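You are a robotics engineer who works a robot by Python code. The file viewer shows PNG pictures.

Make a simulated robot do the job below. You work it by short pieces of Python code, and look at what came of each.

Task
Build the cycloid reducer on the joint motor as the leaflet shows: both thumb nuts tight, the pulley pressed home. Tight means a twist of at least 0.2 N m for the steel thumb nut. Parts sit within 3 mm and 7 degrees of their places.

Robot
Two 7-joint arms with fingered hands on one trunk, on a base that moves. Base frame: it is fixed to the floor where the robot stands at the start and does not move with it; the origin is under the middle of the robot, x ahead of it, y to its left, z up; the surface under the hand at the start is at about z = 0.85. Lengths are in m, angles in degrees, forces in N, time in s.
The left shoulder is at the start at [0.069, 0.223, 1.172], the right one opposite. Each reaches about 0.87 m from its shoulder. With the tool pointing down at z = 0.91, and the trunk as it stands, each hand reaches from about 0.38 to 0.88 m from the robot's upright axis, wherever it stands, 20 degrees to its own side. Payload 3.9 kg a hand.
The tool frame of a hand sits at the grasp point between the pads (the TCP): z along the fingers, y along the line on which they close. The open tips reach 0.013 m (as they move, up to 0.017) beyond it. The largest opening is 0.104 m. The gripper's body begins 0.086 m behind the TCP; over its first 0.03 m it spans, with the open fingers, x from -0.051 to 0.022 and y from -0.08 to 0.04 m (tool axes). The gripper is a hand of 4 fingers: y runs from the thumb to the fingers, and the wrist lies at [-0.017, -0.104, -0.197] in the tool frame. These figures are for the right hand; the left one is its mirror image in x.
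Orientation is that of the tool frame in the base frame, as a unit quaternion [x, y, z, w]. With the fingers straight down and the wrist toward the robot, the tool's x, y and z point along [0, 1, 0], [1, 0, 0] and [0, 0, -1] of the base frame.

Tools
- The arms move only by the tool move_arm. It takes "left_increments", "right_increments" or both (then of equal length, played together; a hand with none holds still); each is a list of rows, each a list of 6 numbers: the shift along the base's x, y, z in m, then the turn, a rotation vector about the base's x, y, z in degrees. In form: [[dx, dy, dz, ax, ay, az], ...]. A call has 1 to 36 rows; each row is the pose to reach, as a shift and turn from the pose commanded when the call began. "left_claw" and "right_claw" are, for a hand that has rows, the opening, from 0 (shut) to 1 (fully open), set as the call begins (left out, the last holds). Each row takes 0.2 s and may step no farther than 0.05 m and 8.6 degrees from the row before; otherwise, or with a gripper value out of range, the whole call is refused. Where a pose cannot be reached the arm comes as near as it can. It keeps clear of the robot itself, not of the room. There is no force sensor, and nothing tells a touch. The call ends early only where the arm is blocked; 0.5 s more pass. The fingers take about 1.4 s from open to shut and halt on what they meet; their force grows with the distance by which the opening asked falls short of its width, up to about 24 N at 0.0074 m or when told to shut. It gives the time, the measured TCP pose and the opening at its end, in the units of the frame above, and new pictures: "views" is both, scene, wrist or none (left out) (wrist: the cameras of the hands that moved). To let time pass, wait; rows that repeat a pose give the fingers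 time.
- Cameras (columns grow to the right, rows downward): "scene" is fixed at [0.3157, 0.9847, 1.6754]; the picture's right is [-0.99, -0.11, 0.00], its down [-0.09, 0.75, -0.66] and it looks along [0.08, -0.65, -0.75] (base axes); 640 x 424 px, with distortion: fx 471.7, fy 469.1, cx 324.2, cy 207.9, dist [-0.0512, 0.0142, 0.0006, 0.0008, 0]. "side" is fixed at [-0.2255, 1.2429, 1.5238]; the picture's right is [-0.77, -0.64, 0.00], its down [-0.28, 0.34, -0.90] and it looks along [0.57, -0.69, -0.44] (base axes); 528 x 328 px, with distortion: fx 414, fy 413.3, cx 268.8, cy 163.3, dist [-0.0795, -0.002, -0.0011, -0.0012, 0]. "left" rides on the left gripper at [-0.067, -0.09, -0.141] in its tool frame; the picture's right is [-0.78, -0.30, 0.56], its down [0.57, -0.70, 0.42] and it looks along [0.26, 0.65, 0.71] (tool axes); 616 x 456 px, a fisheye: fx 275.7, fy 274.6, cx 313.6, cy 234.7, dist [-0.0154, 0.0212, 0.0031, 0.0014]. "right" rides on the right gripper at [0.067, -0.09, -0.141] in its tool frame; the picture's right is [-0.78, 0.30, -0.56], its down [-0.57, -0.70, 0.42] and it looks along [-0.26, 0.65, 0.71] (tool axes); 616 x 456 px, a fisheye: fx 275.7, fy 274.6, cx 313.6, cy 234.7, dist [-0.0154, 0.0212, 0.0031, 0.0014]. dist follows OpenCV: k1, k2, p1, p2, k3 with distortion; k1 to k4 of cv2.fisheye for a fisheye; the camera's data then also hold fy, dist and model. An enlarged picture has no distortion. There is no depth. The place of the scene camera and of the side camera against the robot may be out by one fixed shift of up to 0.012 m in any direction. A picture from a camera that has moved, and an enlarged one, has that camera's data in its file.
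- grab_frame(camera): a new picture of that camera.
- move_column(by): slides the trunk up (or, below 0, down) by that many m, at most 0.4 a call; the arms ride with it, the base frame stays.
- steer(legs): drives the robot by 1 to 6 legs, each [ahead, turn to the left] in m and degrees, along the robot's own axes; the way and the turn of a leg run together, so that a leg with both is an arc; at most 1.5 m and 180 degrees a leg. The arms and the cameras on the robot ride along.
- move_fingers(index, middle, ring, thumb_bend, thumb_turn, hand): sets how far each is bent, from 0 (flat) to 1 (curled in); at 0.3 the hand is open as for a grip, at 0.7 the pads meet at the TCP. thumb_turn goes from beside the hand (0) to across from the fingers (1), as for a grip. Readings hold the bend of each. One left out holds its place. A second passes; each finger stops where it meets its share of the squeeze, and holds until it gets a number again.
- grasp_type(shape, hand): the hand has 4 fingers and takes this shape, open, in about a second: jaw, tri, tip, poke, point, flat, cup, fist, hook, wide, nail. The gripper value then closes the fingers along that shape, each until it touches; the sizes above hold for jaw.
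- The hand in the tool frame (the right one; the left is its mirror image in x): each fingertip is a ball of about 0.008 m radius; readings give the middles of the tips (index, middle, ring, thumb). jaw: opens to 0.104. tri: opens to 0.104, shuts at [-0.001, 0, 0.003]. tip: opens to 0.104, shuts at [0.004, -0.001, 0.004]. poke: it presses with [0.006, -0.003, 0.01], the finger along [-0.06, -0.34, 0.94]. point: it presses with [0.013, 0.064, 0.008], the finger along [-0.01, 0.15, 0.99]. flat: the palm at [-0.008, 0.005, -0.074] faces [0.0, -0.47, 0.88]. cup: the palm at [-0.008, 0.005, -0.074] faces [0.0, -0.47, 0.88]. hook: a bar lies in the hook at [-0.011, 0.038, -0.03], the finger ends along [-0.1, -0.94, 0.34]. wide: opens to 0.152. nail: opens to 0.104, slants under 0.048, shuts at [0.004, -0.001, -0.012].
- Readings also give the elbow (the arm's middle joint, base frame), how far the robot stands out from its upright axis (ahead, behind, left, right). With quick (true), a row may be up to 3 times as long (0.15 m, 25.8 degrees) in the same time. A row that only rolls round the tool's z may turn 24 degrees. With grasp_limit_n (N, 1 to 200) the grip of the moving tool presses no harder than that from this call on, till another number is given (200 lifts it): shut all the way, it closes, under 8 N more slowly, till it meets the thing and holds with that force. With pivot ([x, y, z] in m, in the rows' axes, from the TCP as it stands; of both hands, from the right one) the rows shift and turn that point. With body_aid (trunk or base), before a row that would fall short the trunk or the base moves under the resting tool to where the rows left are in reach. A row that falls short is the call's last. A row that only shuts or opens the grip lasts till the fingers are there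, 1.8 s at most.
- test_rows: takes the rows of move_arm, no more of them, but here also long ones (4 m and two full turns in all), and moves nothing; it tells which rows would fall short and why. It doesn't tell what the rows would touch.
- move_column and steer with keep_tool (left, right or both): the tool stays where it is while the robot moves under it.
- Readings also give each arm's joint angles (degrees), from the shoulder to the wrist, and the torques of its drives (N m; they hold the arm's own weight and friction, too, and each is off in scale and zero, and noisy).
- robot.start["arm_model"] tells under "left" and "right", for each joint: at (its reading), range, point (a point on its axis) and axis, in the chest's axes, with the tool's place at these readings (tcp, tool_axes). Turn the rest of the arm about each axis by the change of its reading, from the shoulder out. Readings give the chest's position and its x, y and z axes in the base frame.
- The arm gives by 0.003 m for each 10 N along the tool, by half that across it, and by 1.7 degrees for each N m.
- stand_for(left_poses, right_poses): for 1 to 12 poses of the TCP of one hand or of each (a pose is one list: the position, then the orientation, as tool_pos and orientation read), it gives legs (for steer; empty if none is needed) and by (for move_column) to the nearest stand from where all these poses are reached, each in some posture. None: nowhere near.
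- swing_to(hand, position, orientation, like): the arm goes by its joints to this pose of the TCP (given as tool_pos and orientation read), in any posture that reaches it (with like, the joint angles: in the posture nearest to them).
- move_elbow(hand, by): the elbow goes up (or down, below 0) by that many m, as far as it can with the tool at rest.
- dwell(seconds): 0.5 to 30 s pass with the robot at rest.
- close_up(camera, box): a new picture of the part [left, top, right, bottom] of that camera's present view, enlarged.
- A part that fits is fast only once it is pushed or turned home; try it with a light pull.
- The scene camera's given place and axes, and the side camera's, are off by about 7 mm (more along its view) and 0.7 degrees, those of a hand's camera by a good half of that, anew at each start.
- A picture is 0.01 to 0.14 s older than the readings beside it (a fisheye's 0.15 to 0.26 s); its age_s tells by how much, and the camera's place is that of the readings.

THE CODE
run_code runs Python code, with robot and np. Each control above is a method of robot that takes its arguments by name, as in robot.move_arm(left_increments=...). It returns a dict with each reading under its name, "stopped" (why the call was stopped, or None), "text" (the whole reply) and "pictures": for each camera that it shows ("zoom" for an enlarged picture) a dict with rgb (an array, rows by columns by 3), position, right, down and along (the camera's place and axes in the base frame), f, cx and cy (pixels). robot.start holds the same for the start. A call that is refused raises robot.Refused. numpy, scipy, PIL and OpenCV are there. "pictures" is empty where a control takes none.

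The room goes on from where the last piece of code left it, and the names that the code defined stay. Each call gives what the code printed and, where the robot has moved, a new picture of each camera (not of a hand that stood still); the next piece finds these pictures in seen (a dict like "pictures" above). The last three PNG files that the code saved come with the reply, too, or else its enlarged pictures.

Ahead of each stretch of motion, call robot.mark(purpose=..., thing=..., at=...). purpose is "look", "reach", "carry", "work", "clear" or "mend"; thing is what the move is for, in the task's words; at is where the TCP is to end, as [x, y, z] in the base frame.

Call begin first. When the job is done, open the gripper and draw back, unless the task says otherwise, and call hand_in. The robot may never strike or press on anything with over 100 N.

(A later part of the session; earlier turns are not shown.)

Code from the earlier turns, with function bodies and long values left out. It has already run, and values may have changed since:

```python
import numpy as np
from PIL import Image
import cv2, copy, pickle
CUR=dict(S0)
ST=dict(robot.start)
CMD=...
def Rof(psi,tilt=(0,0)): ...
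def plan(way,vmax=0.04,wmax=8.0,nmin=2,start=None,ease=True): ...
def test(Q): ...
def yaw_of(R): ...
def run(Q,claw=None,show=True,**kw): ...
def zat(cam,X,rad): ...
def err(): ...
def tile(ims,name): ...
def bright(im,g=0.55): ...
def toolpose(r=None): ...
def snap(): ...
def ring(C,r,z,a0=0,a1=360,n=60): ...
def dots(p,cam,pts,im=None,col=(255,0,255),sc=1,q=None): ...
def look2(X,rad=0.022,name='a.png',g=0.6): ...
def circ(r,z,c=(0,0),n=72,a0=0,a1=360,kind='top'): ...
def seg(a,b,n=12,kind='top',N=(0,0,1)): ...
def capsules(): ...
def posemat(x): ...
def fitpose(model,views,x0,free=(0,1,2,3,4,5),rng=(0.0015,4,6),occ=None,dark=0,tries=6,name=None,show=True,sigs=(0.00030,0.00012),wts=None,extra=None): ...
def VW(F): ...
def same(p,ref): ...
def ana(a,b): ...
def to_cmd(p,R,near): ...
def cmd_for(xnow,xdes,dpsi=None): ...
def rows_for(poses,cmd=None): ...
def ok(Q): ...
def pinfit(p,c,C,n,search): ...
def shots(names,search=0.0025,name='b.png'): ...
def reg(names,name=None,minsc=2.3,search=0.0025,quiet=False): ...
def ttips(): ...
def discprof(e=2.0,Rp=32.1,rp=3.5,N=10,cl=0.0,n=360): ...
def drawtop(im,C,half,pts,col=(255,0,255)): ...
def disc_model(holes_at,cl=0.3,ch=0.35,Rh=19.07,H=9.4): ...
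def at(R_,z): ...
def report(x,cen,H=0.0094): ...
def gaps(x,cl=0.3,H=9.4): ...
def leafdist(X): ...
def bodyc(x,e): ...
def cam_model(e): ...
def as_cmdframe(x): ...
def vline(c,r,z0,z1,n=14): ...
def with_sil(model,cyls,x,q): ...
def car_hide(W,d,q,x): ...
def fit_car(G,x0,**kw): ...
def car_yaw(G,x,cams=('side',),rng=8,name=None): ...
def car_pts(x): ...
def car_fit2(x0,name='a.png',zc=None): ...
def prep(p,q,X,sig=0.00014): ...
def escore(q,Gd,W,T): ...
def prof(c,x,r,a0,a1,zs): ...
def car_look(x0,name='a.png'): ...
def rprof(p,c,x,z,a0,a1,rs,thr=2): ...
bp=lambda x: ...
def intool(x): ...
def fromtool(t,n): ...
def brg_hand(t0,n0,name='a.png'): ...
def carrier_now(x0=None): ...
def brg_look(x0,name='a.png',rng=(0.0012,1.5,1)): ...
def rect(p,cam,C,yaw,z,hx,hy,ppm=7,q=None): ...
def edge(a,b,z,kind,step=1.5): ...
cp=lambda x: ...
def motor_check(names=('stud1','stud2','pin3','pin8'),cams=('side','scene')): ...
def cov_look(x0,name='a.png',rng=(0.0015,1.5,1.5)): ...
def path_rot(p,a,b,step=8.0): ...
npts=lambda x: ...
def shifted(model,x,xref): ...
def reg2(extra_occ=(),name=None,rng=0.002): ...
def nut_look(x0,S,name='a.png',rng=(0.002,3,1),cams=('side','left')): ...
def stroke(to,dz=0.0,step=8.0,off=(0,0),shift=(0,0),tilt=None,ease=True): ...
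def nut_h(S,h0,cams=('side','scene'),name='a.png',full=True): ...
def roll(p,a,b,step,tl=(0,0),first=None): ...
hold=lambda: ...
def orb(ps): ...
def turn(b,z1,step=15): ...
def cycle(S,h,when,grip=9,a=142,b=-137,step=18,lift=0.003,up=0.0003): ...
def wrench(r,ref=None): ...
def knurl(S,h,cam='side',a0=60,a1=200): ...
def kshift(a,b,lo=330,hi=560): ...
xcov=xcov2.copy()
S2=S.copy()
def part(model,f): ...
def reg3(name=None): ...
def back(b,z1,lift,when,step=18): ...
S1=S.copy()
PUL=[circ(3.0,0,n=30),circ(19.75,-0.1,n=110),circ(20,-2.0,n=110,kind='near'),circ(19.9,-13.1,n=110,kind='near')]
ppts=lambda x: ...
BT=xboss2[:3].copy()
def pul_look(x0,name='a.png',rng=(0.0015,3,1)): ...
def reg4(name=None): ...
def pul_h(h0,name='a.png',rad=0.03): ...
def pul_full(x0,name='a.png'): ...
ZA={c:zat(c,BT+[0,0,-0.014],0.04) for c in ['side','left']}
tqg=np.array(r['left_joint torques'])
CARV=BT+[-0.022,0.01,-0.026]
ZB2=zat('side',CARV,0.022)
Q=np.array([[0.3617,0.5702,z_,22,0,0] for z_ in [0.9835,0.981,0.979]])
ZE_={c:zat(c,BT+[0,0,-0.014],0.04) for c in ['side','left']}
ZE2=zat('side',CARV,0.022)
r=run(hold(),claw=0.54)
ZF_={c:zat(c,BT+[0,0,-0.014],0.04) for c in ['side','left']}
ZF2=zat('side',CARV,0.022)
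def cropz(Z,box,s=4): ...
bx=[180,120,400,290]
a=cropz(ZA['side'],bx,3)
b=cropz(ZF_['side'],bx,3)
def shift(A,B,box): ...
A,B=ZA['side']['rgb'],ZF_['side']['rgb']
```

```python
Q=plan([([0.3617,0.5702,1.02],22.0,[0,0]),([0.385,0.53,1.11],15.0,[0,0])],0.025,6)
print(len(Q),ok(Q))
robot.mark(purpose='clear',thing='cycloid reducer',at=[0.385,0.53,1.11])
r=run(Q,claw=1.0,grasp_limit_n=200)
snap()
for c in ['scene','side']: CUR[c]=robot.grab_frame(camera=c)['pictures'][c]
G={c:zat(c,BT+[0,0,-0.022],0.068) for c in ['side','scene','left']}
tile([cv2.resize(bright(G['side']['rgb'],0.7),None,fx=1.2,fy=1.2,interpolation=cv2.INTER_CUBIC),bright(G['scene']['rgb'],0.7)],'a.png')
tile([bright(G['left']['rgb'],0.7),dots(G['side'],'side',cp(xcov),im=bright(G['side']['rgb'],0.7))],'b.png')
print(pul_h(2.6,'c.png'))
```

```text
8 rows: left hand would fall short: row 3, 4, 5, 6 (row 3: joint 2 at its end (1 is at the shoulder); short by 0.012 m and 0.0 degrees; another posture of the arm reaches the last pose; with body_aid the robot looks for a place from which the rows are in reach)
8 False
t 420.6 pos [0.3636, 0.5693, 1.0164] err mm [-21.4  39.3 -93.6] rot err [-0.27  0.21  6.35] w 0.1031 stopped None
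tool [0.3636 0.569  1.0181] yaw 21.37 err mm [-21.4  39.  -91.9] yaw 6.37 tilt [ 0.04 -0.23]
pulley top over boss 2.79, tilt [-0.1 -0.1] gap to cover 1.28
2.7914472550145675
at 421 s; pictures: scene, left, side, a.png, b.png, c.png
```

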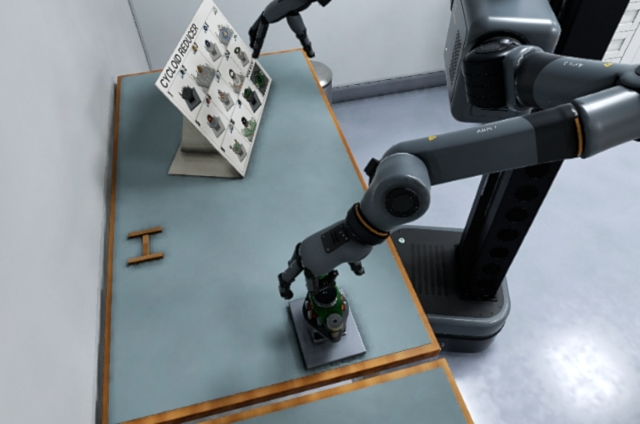

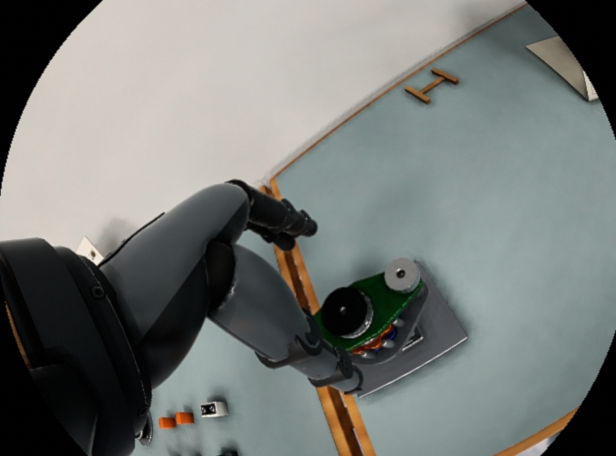

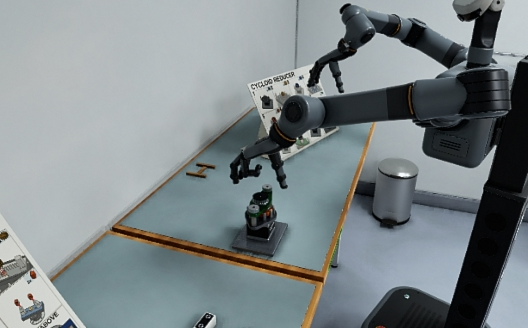

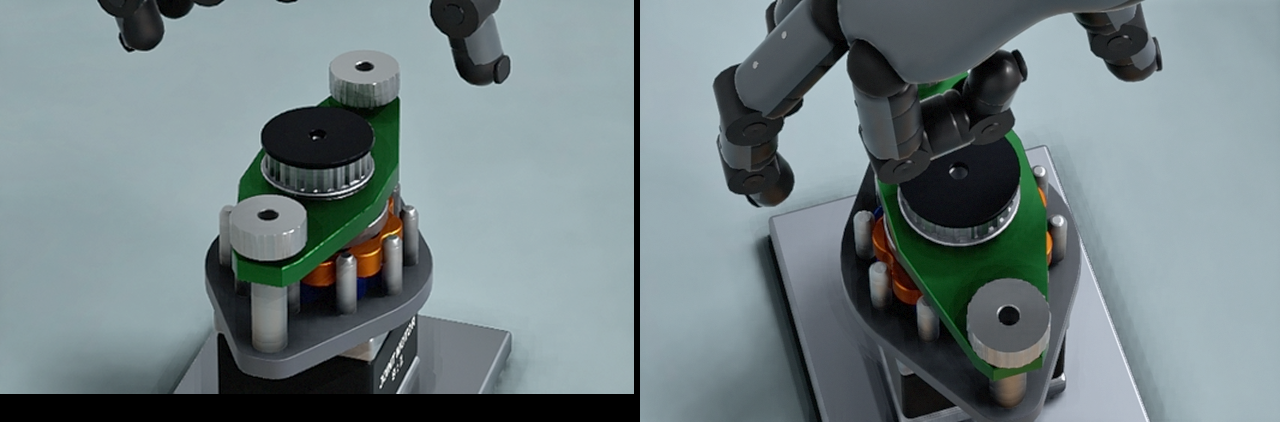

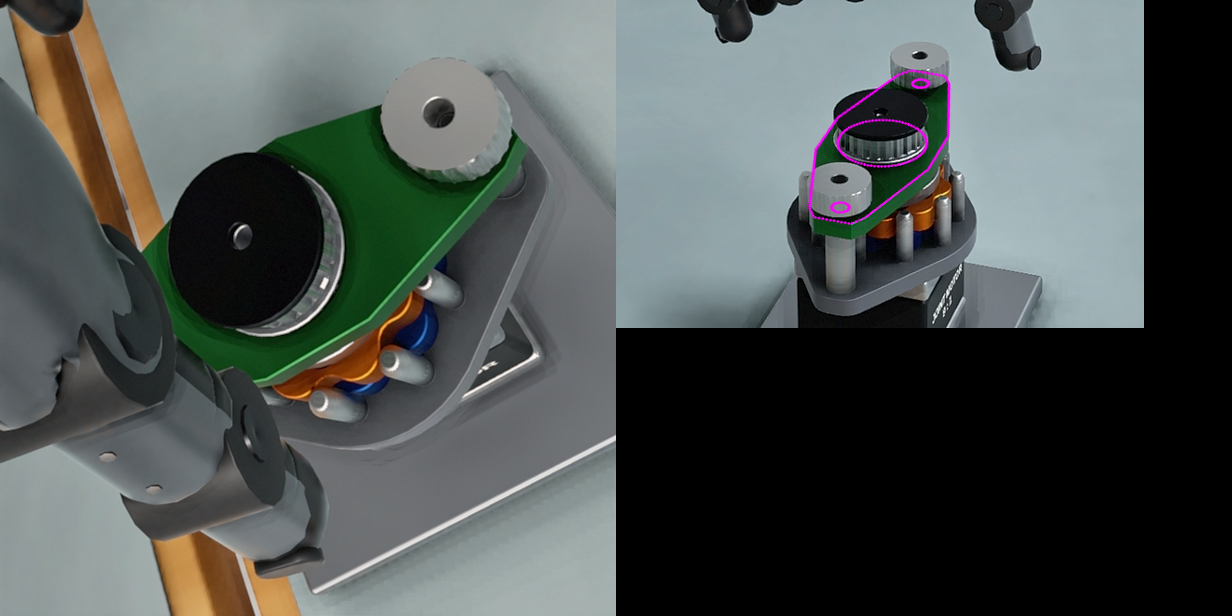

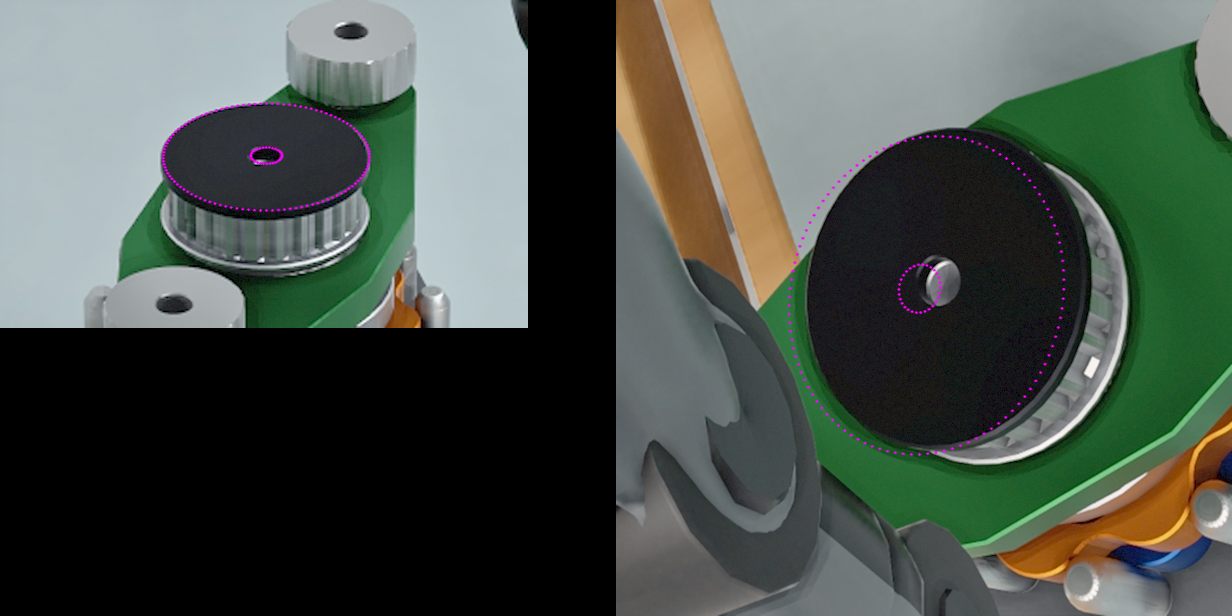

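```python
print(ST['text'][:900])
p_,R_=toolpose()
CMD.update(p=np.array(p_),psi=yaw_of(R_),tilt=np.zeros(2),R=Rof(yaw_of(R_),np.zeros(2)))
for wp in ([([0.39,0.555,1.04],5.0,[0,0]),([0.45,0.50,1.10],-25.0,[0,0])],
           [([0.40,0.55,1.035],8.0,[0,0]),([0.47,0.47,1.10],-20.0,[0,0])],
           [([0.375,0.565,1.03],5.0,[0,0]),([0.43,0.52,1.10],-35.0,[0,0])],
           [([0.41,0.54,1.03],15.0,[0,0]),([0.50,0.45,1.10],-5.0,[0,0])]):
    Q=plan(wp,0.025,7); print(len(Q),test(Q)['text'][:250])
```

```text
time: 420.6
left_tool_pos: [0.3636, 0.5693, 1.0164]
left_orientation: [0.564, 0.826, -0.003, 0.0]
left_grip_width: 0.1031
left_shape: tri
left_bend: [0.31, 0.3, 0.95, 0.34, 0.98]
left_fingertips: [[-0.0115, 0.0572, 0.003], [0.0103, 0.0604, 0.0044], [0.0301, -0.0071, -0.0546], [0.0005, -0.0599, 0.0011]]
left_joint angles: [73.3, 146.6, -92.9, 131.2, 88.7, -37.1, 27.9]
left_joint torques: [1.57, 3.54, 10.25, -3.97, -0.96, 0.76, 0.05]
left_elbow: [-0.064, 0.438, 1.3009]
left hand out of reach, approached as far as the arm can: row 3 (row 3: joint 2 at its end (1 is at the shoulder); short by 0.012 m and 0.0 degrees)
right_tool_pos: [0.5006, 0.0722, 1.1247]
right_orientation: [0.707, 0.707, -0.001, -0.001]
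right_grip_width: 0.1035
right_shape: jaw
right_bend: [0.3, 0.3, 0.3, 0.3, 0.98]
right_fingertips: [[0.0119, 0.0592, 0.0026], [-0.0106, 0.06, 0.0034], [-0.0348, 0.0607, 0.0001], [-0.0006, 
9 rows: every row is in reach
9 every row is in reach
left fingertips at the last pose, as now bent (base frame): [[0.495, 0.465, 1.098], [0.508, 0.485, 1.097], [0.455, 0.53, 1.155], [0.394, 0.525, 1.1]]
9 rows: every row is in reach
9 every row is in reach
left fingertips at the last pose, as now bent (base frame): [[0.518, 0.439, 1.098], [0.529, 0.46, 1.097], [0.473, 0.501, 1.155], [0.412, 0.49, 1.1]]
10 rows: every row is in reach
10 every row is in reach
left fingertips at the last pose, as now bent (base frame): [[0.469, 0.478, 1.098], [0.484, 0.495, 1.097], [0.441, 0.549, 1.155], [0.38, 0.554, 1.1]]
10 rows: every row is in reach
10 every row is in reach
left fingertips at the last pose, as now bent (base frame): [[0.555, 0.433, 1.098], [0.559, 0.456, 1.097], [0.495, 0.481, 1.155], [0.439, 0.455, 1.1]]
at 421 s; pictures: scene, side
```

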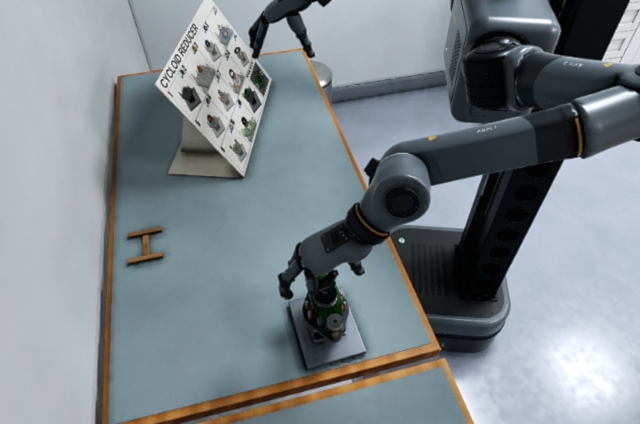

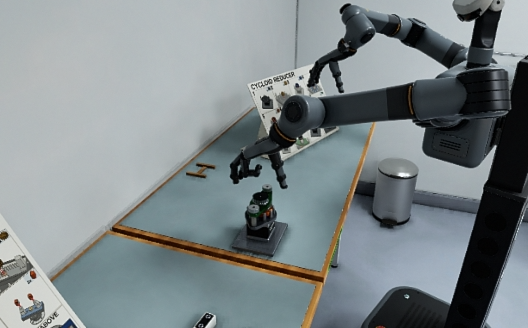

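```python
Q=plan([([0.40,0.55,1.035],8.0,[0,0]),([0.47,0.47,1.10],-20.0,[0,0])],0.025,7)
assert ok(Q)
robot.mark(purpose='clear',thing='cycloid reducer',at=[0.47,0.47,1.10])
r=run(Q,claw=1.0)
snap()
for c in ['scene','side']: CUR[c]=robot.grab_frame(camera=c)['pictures'][c]
G={c:zat(c,BT+[0,0,-0.022],0.068) for c in ['side','scene']}
tile([cv2.resize(bright(G['side']['rgb'],0.7),None,fx=1.2,fy=1.2,interpolation=cv2.INTER_CUBIC),bright(G['scene']['rgb'],0.7)],'a.png')
for S_ in (S1,S2):
    try: print(nut_h(S_,7.5))
    except Exception as e: print('nut_h',e)
```

```text
9 rows: every row is in reach
t 422.8 pos [0.4694, 0.4685, 1.1009] err mm [-0.6 -1.5  0.9] rot err [-0.08  0.51  0.21] w 0.1031 stopped None
tool [0.4692 0.4697 1.1015] yaw -19.72 err mm [-0.8 -0.3  1.5] yaw 0.28 tilt [ 0.38 -0.29]
nut top [-0.07 -0.05  7.36] tilt [ 0.3 -0.4]
height by side view 7.38 (down on the cover: 7.36)
7.377687303849245
nut top [-0.13  0.04  7.56] tilt [-0.5 -0.8]
height by side view 7.80 (down on the cover: 7.36)
7.7967202319875195
at 423 s; pictures: scene, left, side, a.png
```

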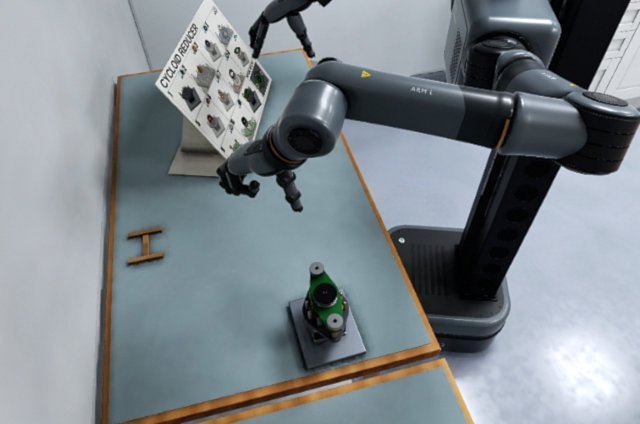

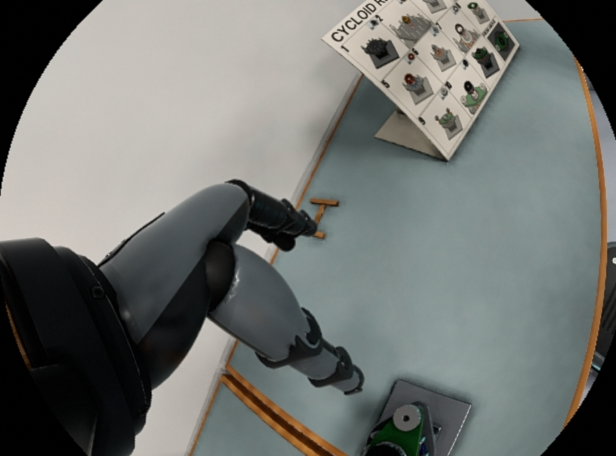

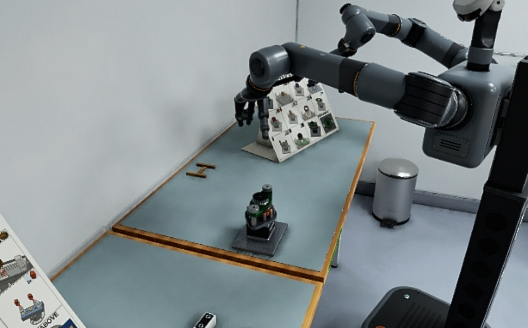

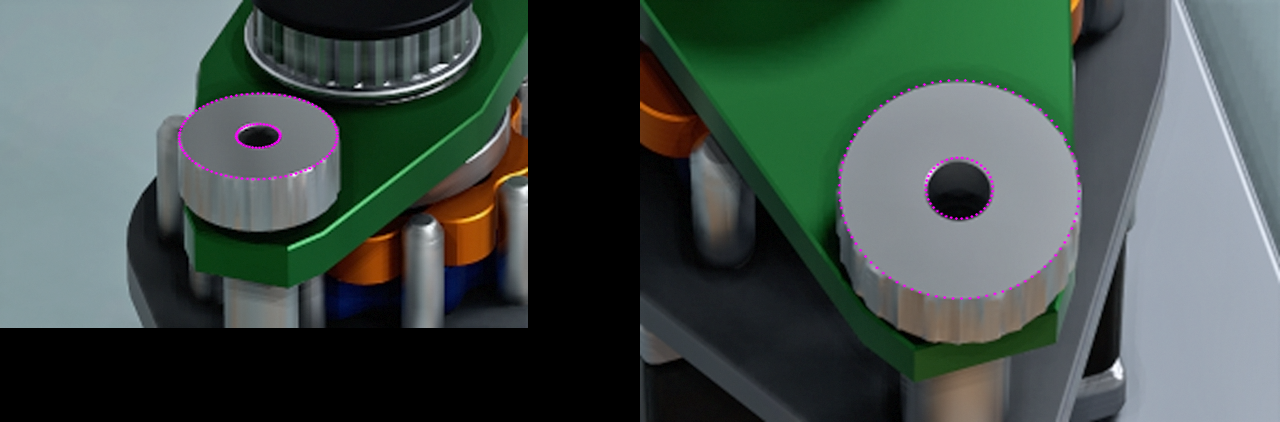

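```python
z=robot.close_up(camera='left',box=[430,5,530,125])['pictures']['zoom']
G={c:zat(c,BT+[0,0,-0.03],0.075) for c in ['side','scene']}
tile([z['rgb']],'a.png')
tile([cv2.resize(bright(G['side']['rgb'],0.7),None,fx=1.2,fy=1.2,interpolation=cv2.INTER_CUBIC),bright(G['scene']['rgb'],0.7)],'b.png')
Zs_=zat('scene',BT,0.03); Zd_=zat('side',BT,0.03)
xf=fitpose(PUL,VW({'scene':Zs_,'side':Zd_}),np.r_[BT+[0,0,0.0026],0,0,0],free=(0,1,2,3,4),rng=(0.001,2,1),tries=8,show=False,sigs=(0.0003,0.00013))
print(np.round((xf[:3]-BT)*1000,2),np.round(xf[3:5],1))
```

```text
[0.12 0.5  2.81] [ 0.3 -0.4]
at 423 s; pictures: a.png, b.png
```

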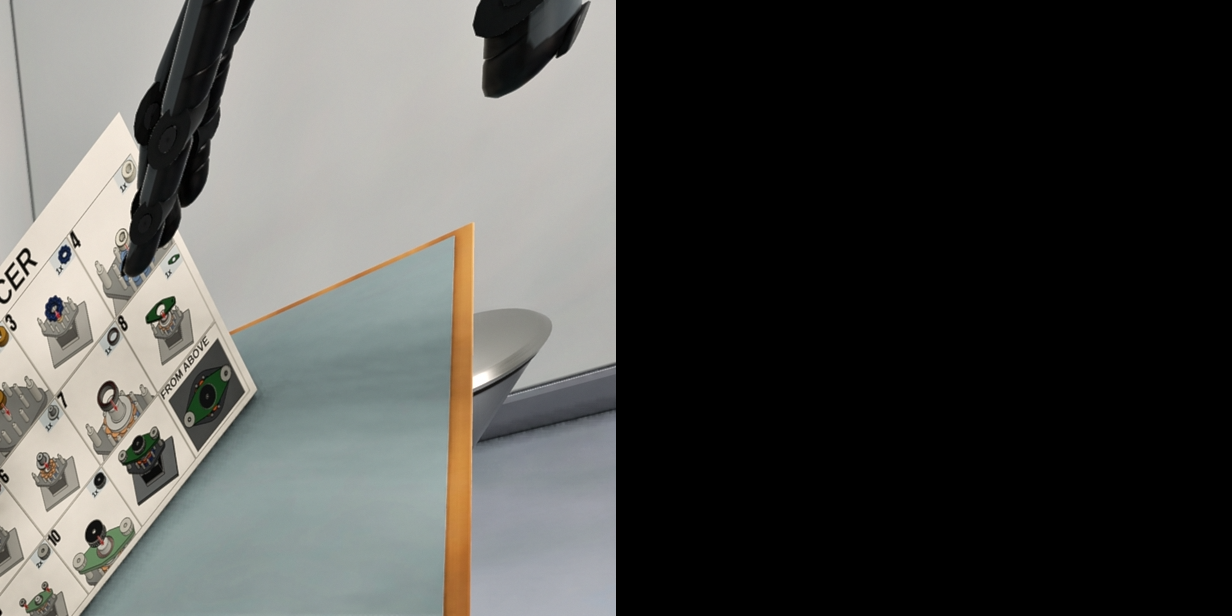

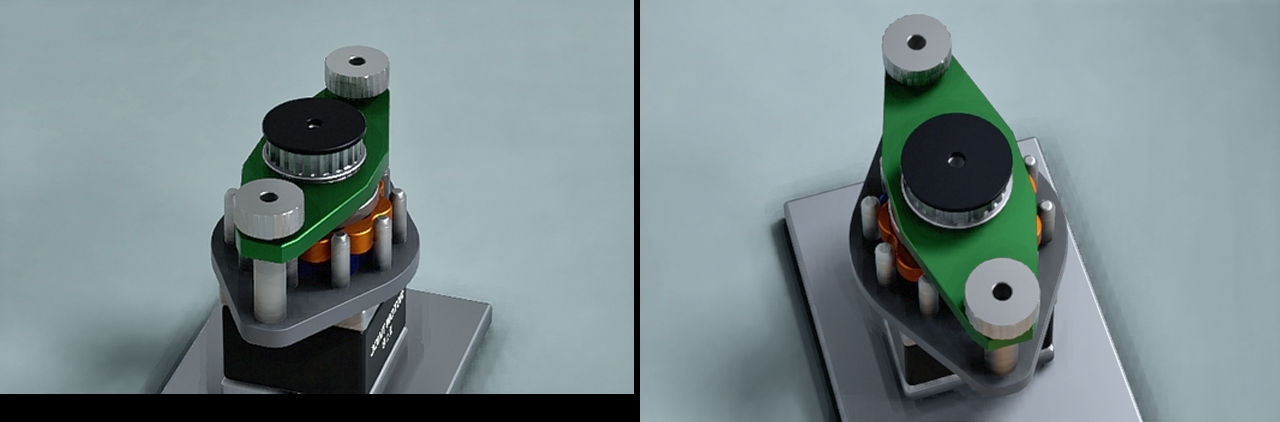

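Request:
hand_in()

```text
Handed in.
```

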